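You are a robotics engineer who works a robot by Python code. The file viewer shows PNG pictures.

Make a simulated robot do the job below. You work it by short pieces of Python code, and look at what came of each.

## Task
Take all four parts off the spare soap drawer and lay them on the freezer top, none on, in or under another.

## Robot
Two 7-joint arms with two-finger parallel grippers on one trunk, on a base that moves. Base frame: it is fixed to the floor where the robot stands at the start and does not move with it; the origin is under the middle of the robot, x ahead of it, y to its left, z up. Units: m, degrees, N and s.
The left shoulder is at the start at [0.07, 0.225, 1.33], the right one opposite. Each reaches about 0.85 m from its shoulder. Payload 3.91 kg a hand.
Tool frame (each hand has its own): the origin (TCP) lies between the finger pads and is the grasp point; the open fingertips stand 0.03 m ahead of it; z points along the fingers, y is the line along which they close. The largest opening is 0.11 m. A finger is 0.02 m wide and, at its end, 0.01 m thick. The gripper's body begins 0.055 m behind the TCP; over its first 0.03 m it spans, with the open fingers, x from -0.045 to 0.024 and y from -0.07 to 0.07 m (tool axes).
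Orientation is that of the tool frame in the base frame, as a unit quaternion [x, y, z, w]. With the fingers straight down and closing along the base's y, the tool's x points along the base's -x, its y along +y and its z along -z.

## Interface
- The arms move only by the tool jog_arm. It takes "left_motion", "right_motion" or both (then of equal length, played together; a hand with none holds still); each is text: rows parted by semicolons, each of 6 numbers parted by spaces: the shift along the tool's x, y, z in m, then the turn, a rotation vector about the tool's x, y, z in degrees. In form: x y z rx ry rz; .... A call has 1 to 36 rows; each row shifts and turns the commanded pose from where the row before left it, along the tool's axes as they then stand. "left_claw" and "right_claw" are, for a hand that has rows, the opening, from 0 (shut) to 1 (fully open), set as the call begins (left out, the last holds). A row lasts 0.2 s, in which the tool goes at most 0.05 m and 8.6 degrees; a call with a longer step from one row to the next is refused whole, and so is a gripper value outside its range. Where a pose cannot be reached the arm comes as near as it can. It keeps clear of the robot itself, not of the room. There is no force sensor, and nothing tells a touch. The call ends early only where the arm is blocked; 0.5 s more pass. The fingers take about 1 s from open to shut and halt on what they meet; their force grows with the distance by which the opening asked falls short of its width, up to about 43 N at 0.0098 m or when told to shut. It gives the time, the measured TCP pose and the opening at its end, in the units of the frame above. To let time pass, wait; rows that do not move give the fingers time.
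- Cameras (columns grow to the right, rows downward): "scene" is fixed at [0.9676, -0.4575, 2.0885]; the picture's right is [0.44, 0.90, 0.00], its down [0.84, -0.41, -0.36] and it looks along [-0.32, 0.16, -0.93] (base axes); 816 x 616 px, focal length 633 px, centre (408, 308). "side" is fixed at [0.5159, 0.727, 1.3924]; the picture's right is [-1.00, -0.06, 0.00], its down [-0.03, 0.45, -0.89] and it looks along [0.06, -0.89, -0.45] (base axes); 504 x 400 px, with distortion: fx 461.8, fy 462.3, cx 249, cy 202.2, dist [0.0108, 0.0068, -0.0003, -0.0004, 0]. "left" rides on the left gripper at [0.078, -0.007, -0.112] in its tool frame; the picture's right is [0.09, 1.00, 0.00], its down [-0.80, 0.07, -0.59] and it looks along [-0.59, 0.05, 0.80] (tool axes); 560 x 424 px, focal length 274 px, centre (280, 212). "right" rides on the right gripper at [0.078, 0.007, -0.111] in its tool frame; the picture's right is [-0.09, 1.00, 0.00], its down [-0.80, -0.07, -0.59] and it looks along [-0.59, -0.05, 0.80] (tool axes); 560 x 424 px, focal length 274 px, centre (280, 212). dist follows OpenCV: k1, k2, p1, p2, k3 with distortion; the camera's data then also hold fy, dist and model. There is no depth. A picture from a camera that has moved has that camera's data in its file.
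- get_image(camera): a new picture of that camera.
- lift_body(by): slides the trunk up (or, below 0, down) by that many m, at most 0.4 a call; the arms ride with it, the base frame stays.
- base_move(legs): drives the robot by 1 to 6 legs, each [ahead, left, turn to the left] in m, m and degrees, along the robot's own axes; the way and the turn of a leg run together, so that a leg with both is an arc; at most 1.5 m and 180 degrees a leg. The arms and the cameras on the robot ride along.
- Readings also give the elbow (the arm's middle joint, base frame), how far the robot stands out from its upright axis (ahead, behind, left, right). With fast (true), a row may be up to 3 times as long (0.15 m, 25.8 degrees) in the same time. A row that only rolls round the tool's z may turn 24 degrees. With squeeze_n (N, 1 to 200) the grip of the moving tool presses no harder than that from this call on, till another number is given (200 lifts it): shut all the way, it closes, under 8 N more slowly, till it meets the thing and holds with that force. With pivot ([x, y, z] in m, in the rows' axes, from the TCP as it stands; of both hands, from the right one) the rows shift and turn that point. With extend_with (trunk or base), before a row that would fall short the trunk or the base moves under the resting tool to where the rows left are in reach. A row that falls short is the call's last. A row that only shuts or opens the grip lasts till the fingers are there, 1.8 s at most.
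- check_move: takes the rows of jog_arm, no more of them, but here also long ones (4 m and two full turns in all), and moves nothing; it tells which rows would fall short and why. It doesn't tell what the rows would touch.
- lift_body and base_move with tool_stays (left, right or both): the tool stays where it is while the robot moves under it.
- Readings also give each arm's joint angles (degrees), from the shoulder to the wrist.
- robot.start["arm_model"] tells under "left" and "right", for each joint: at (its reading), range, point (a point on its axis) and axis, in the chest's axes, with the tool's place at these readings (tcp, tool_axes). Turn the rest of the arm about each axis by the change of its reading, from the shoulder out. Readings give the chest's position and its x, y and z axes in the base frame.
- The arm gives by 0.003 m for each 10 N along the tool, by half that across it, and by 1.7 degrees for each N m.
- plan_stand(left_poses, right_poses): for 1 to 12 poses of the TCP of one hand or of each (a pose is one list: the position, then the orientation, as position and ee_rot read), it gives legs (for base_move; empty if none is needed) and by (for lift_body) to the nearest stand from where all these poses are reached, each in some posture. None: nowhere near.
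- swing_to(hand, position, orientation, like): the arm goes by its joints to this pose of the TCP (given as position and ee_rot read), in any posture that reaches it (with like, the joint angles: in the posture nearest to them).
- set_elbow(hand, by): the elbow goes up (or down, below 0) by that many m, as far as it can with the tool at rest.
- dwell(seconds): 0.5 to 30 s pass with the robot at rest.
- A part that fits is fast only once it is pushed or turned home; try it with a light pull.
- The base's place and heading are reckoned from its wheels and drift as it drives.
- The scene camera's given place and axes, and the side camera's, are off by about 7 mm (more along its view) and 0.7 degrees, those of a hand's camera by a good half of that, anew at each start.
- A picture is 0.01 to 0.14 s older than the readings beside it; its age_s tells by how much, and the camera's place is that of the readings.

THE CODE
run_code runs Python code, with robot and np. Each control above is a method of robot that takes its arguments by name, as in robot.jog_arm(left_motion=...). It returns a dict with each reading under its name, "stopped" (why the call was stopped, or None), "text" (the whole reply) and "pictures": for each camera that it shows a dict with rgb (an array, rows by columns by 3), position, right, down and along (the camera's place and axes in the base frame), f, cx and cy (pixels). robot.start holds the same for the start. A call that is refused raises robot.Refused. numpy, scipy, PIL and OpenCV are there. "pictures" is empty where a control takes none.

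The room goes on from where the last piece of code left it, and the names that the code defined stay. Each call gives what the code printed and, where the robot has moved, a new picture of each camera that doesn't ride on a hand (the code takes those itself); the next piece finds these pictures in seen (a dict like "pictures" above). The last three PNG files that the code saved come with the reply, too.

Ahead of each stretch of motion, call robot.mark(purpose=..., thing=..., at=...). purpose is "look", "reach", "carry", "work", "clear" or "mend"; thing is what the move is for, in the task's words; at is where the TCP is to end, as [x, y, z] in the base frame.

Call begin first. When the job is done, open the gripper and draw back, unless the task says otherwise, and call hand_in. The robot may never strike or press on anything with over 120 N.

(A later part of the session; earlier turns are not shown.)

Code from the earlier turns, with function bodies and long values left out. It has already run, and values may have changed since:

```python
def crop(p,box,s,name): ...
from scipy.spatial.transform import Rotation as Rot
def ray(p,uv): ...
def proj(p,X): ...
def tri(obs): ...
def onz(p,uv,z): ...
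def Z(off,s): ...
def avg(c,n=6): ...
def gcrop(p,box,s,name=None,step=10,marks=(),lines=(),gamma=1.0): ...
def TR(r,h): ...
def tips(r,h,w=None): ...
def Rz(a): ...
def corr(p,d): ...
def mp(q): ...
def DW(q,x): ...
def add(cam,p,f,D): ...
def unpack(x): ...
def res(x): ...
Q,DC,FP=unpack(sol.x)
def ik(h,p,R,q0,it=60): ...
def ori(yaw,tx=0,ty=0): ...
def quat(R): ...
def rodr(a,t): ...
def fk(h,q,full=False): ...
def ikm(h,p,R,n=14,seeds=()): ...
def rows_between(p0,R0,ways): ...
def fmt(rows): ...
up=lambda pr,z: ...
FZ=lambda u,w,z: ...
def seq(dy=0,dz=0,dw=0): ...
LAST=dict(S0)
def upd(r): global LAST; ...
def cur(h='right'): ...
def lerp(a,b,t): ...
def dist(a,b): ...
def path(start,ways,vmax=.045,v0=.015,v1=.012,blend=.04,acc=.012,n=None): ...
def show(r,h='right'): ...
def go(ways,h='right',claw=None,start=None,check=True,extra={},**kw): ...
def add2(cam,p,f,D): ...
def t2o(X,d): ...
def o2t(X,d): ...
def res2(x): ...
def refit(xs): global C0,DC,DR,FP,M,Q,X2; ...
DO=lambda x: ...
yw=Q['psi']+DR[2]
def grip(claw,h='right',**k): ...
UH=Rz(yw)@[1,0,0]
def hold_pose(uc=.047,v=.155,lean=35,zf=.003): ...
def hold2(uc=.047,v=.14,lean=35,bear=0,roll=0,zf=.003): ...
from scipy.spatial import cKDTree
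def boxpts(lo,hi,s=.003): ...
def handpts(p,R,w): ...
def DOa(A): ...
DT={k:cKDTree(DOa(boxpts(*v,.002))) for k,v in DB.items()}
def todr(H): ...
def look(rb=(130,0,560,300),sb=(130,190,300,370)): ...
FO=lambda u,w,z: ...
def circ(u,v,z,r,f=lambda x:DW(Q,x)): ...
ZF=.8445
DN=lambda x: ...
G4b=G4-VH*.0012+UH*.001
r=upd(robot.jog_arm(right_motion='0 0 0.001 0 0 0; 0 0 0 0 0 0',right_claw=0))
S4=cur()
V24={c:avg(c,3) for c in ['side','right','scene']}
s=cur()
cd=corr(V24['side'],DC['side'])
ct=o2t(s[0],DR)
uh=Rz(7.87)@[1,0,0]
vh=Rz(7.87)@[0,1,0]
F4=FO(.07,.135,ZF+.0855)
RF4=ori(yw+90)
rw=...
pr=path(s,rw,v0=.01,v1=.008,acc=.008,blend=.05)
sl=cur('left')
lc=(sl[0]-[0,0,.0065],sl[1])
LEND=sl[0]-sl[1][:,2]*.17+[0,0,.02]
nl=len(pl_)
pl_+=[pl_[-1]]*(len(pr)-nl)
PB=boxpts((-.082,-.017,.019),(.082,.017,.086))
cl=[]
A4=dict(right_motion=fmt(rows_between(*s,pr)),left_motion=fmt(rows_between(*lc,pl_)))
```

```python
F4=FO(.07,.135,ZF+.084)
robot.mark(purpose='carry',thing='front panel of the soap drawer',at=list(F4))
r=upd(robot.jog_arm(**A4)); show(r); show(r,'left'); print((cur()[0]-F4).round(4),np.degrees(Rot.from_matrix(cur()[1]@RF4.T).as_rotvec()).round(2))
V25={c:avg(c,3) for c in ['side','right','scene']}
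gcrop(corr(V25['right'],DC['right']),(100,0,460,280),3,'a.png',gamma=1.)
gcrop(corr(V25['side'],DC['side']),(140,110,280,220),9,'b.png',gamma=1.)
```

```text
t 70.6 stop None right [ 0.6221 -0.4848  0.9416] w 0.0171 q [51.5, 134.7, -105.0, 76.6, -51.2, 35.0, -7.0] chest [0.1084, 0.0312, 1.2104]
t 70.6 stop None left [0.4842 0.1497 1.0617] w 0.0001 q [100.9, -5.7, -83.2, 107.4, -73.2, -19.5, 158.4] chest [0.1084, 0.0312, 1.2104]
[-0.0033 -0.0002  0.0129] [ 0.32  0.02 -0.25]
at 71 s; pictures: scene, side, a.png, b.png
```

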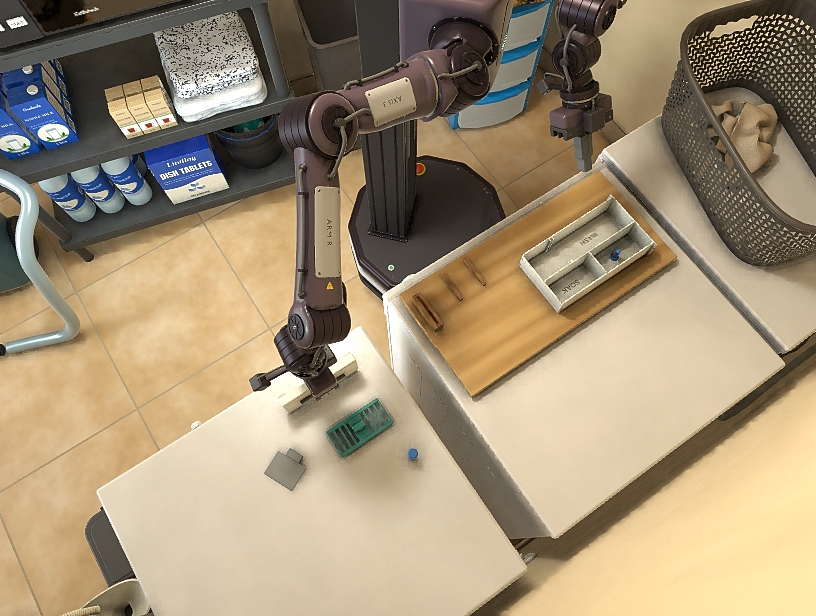

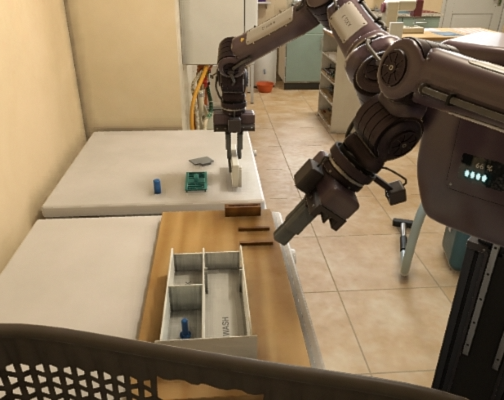

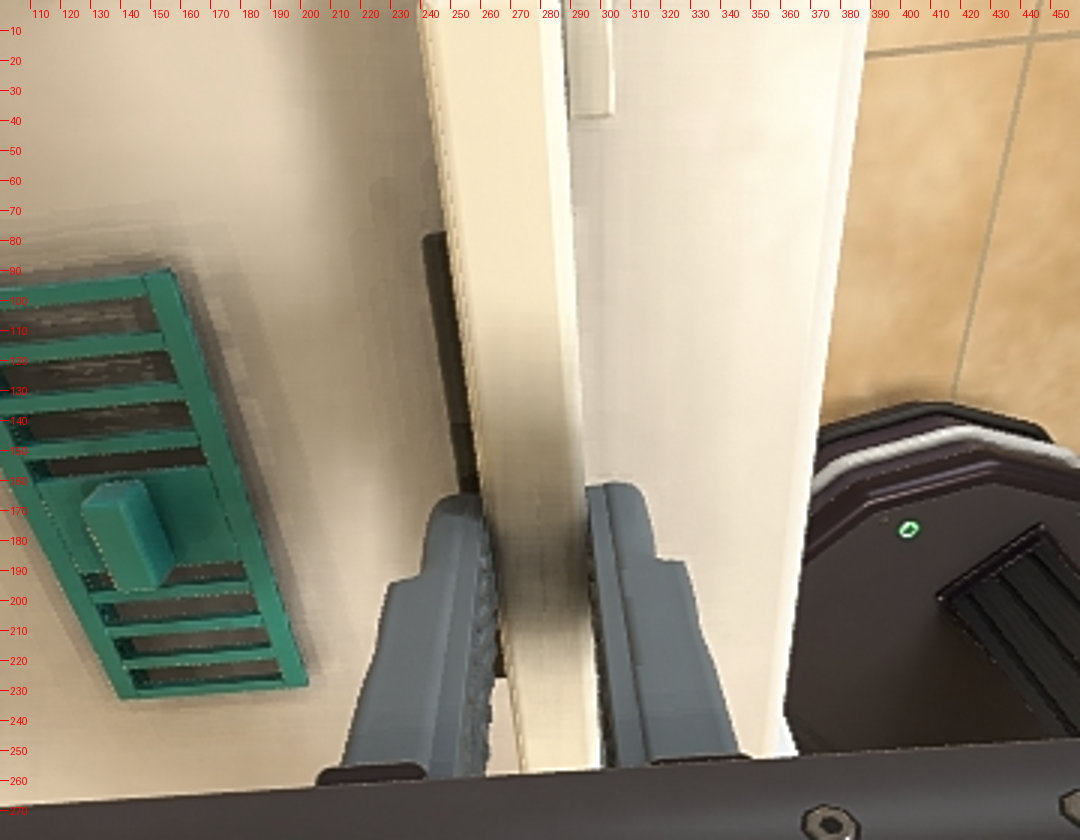

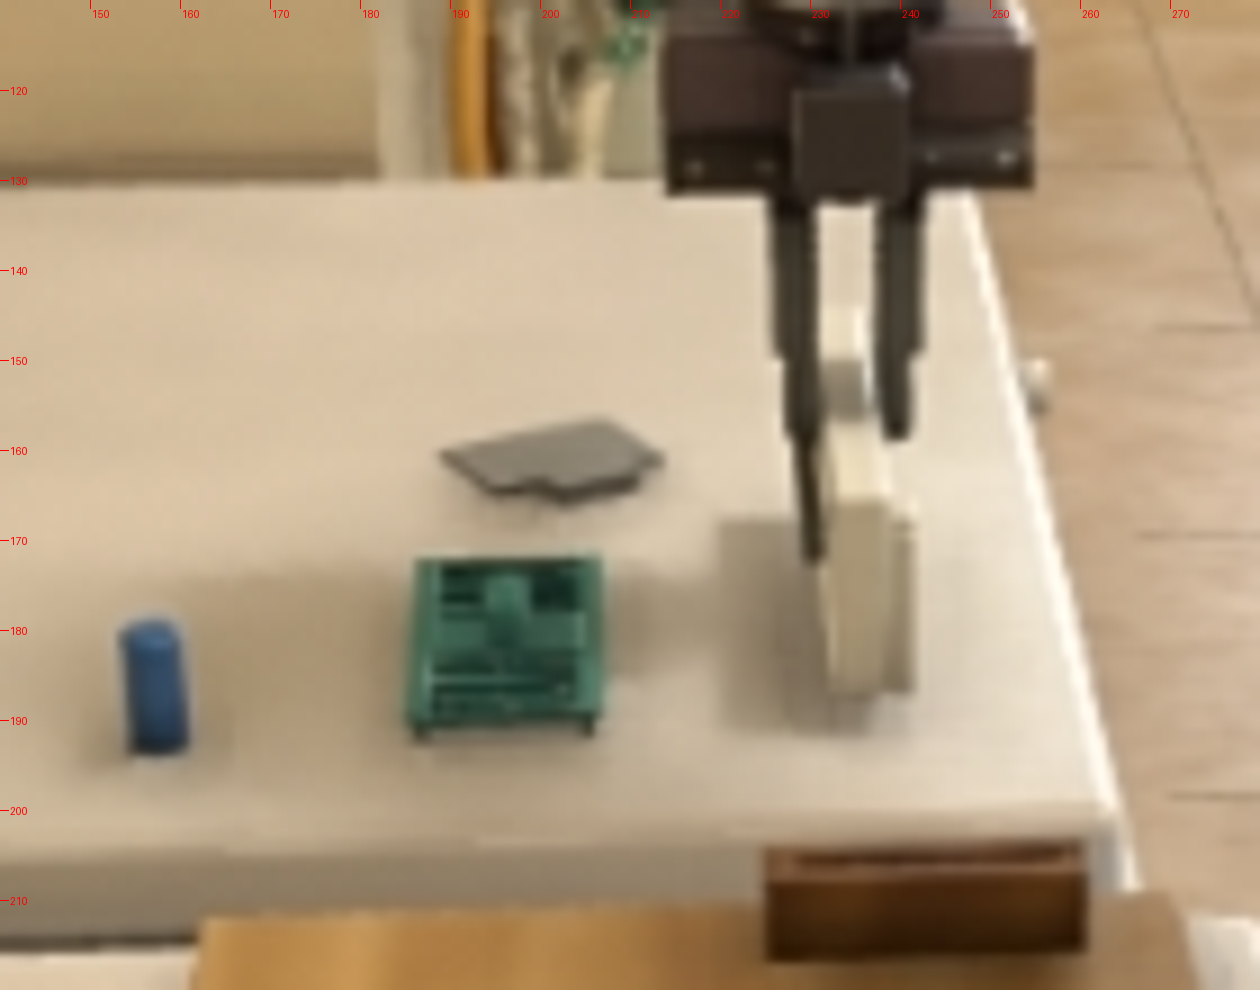

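```python
s=cur(); tgt=np.r_[F4[:2],F4[2]-.0012]
go([(np.r_[F4[:2],F4[2]+.005],RF4),(tgt,RF4)],vmax=.006,v0=.006,v1=.002,acc=.002,blend=.003)
V26={c:avg(c,3) for c in ['side']}
gcrop(corr(V26['side'],DC['side']),(200,130,280,210),12,'b.png',gamma=1.)
```

```text
t 71.7 stop None right [ 0.6251 -0.4838  0.9286] w 0.0171 q [52.9, 133.4, -106.6, 75.7, -50.0, 34.4, -6.9] chest [0.1081, 0.0315, 1.2105]
  rows 4 err mm [-0.3  0.8  1.1] deg [ 0.26 -0.23  0.16]
at 72 s; pictures: scene, side, b.png
```

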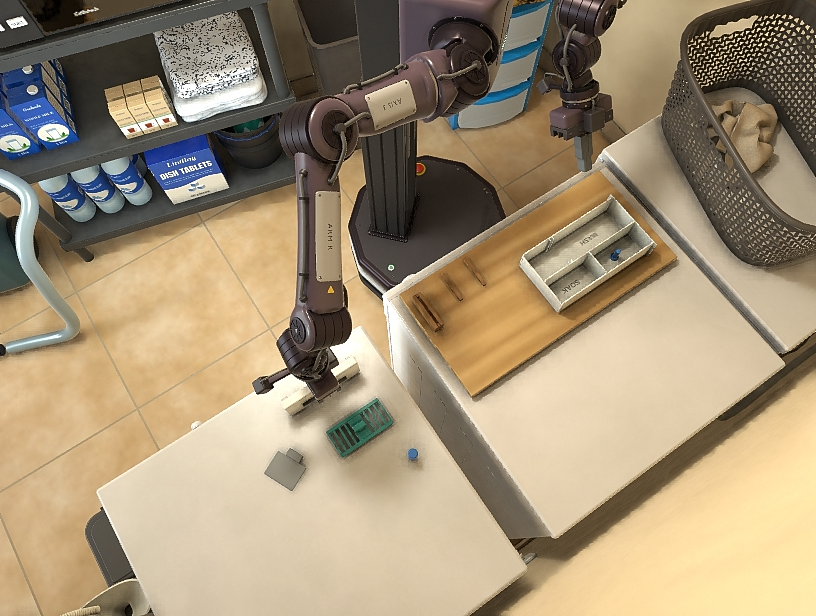

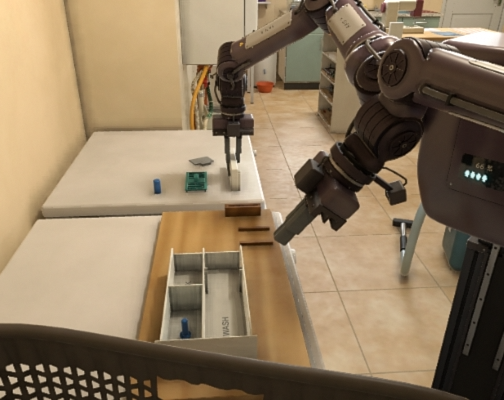

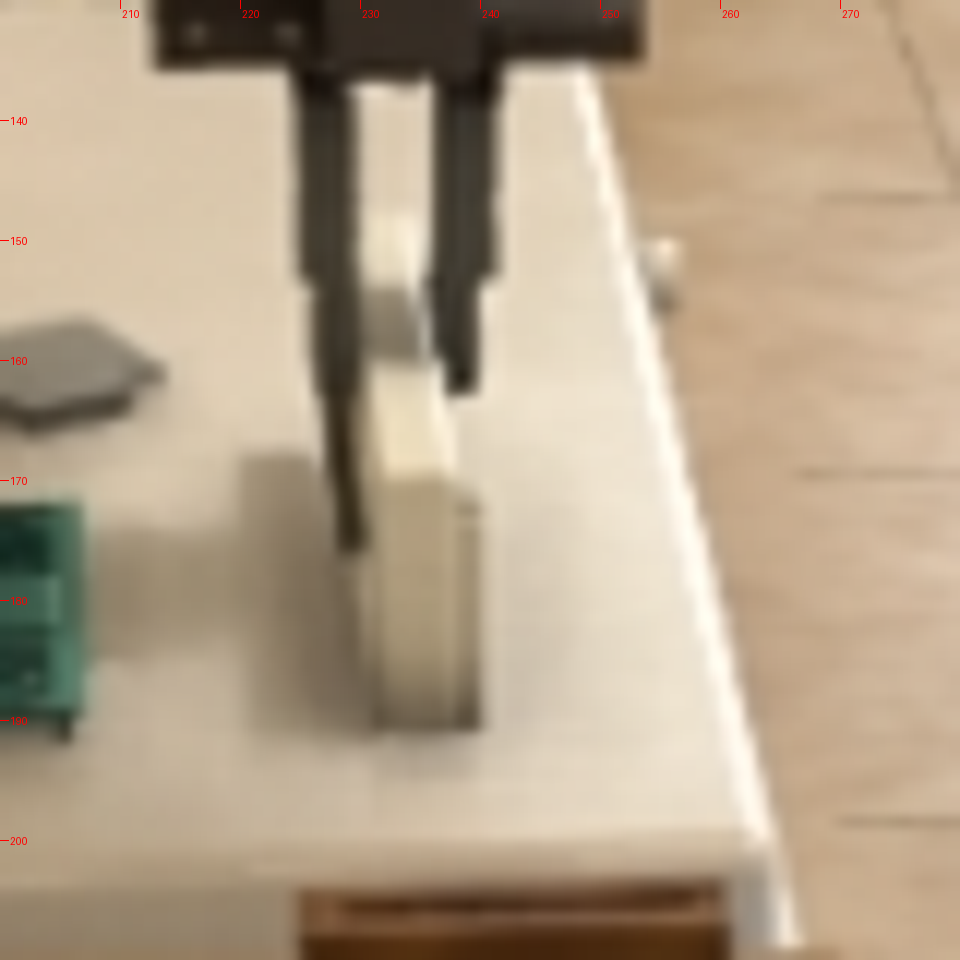

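```python
s=cur(); END=s[0]+[0,0,.13]
robot.mark(purpose='clear',thing='front panel of the soap drawer',at=list(END))
r=grip(.45)
if r['right_width']>.04:
    s=cur(); pa=path(s,[(END,s[1])],v0=.012)
    a=dict(right_motion=fmt(rows_between(*s,pa)),left_motion='; '.join(['0 0 0 0 0 0']*len(pa)))
    print(robot.check_move(**a)['text'])
    r=upd(robot.jog_arm(right_claw=1,left_claw=1,**a)); show(r); show(r,'left')
V27={c:avg(c,3) for c in ['side','right','scene']}
gcrop(V27['right'],(0,0,560,280),2.5,'a.png',step=50)
gcrop(V27['side'],(130,120,300,370),5,'b.png',step=50)
gcrop(V27['scene'],(220,160,700,520),3,'c.png',step=50)
```

```text
t 72.6 stop None right [ 0.6257 -0.4839  0.9273] w 0.0499 q [52.7, 133.2, -106.5, 75.9, -50.1, 33.8, -6.7] chest [0.1084, 0.0313, 1.2104]
every row is in reach
t 74.2 stop None right [ 0.6236 -0.4844  1.059 ] w 0.1094 q [37.9, 142.5, -92.9, 76.6, -58.5, 46.3, -11.3] chest [0.1085, 0.0314, 1.2104]
t 74.2 stop None left [0.484  0.1495 1.0612] w 0.1098 q [100.8, -5.7, -83.3, 107.6, -73.2, -19.9, 158.5] chest [0.1085, 0.0314, 1.2104]
at 74 s; pictures: scene, side, a.png, b.png, c.png
```

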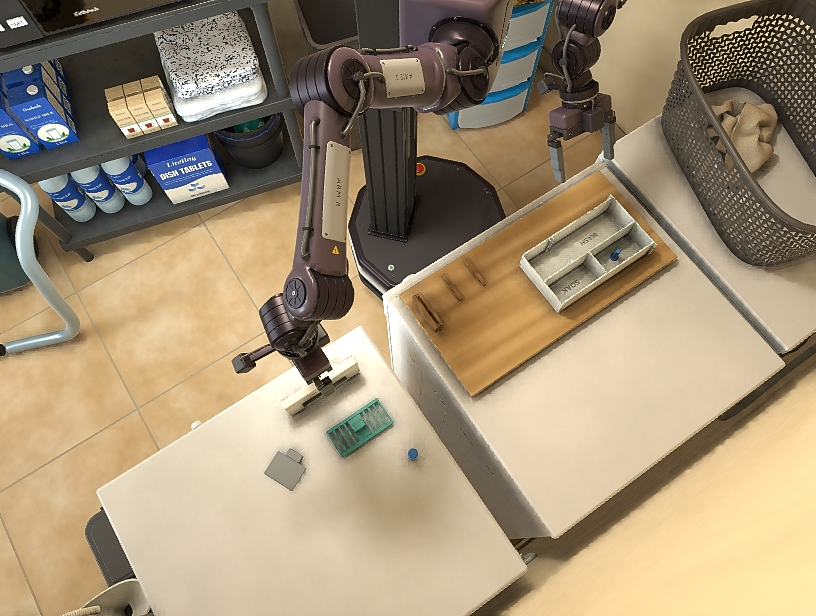

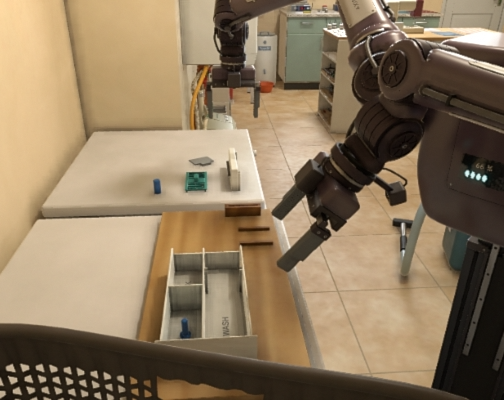

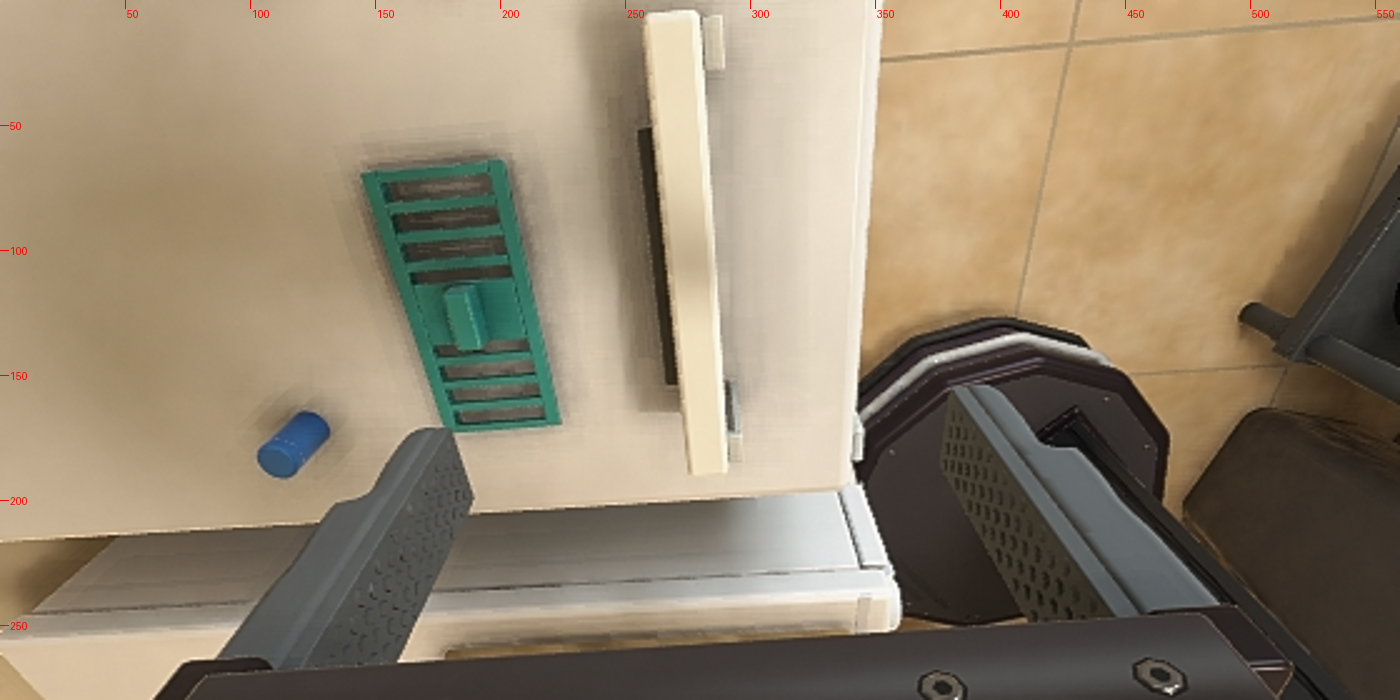

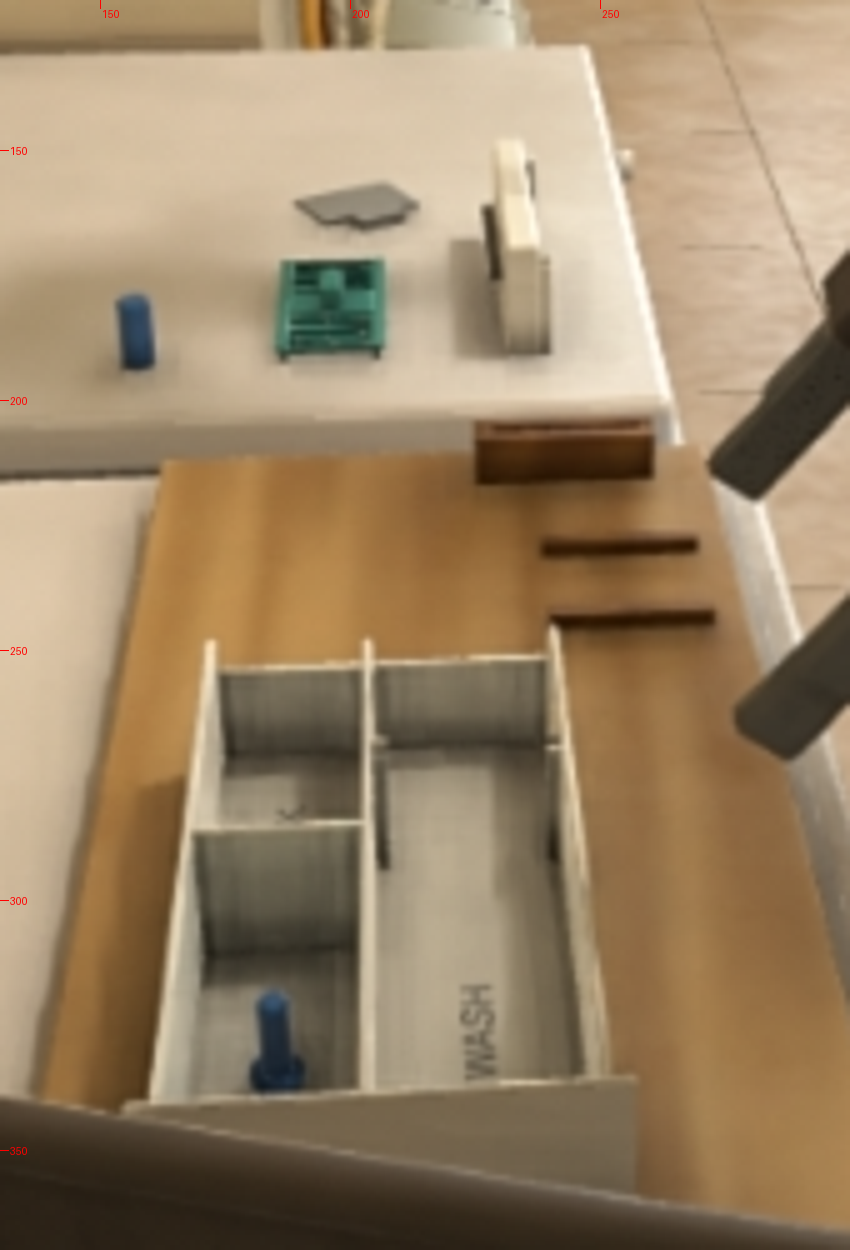

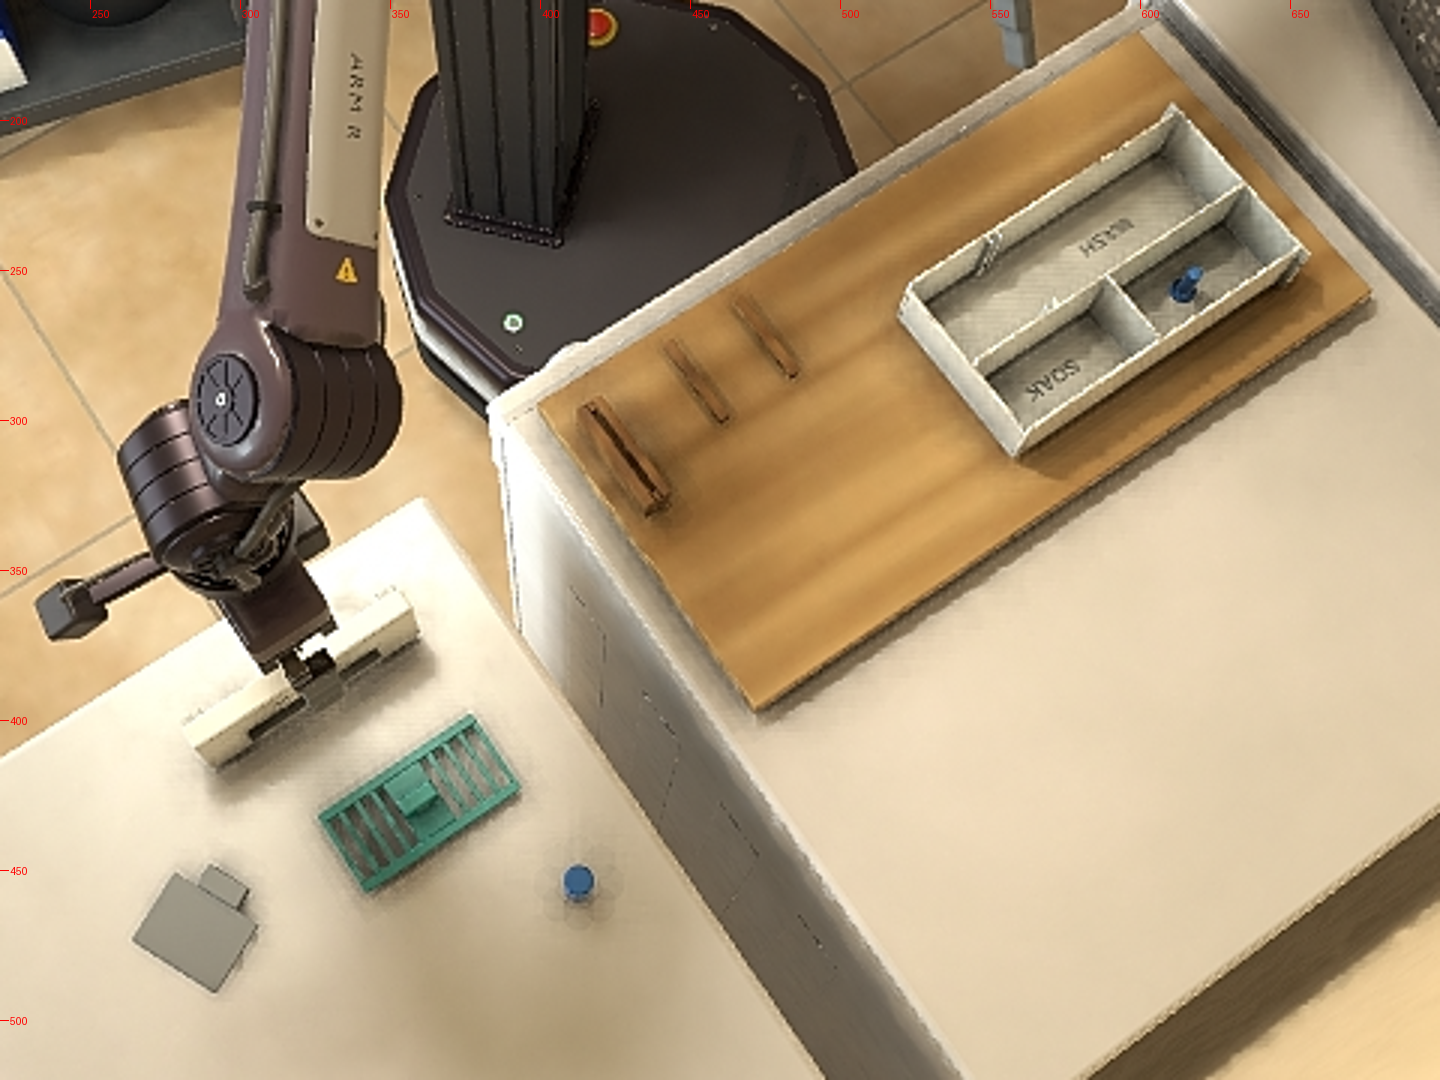

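Request:
hand_in()

```text
Handed in.
```

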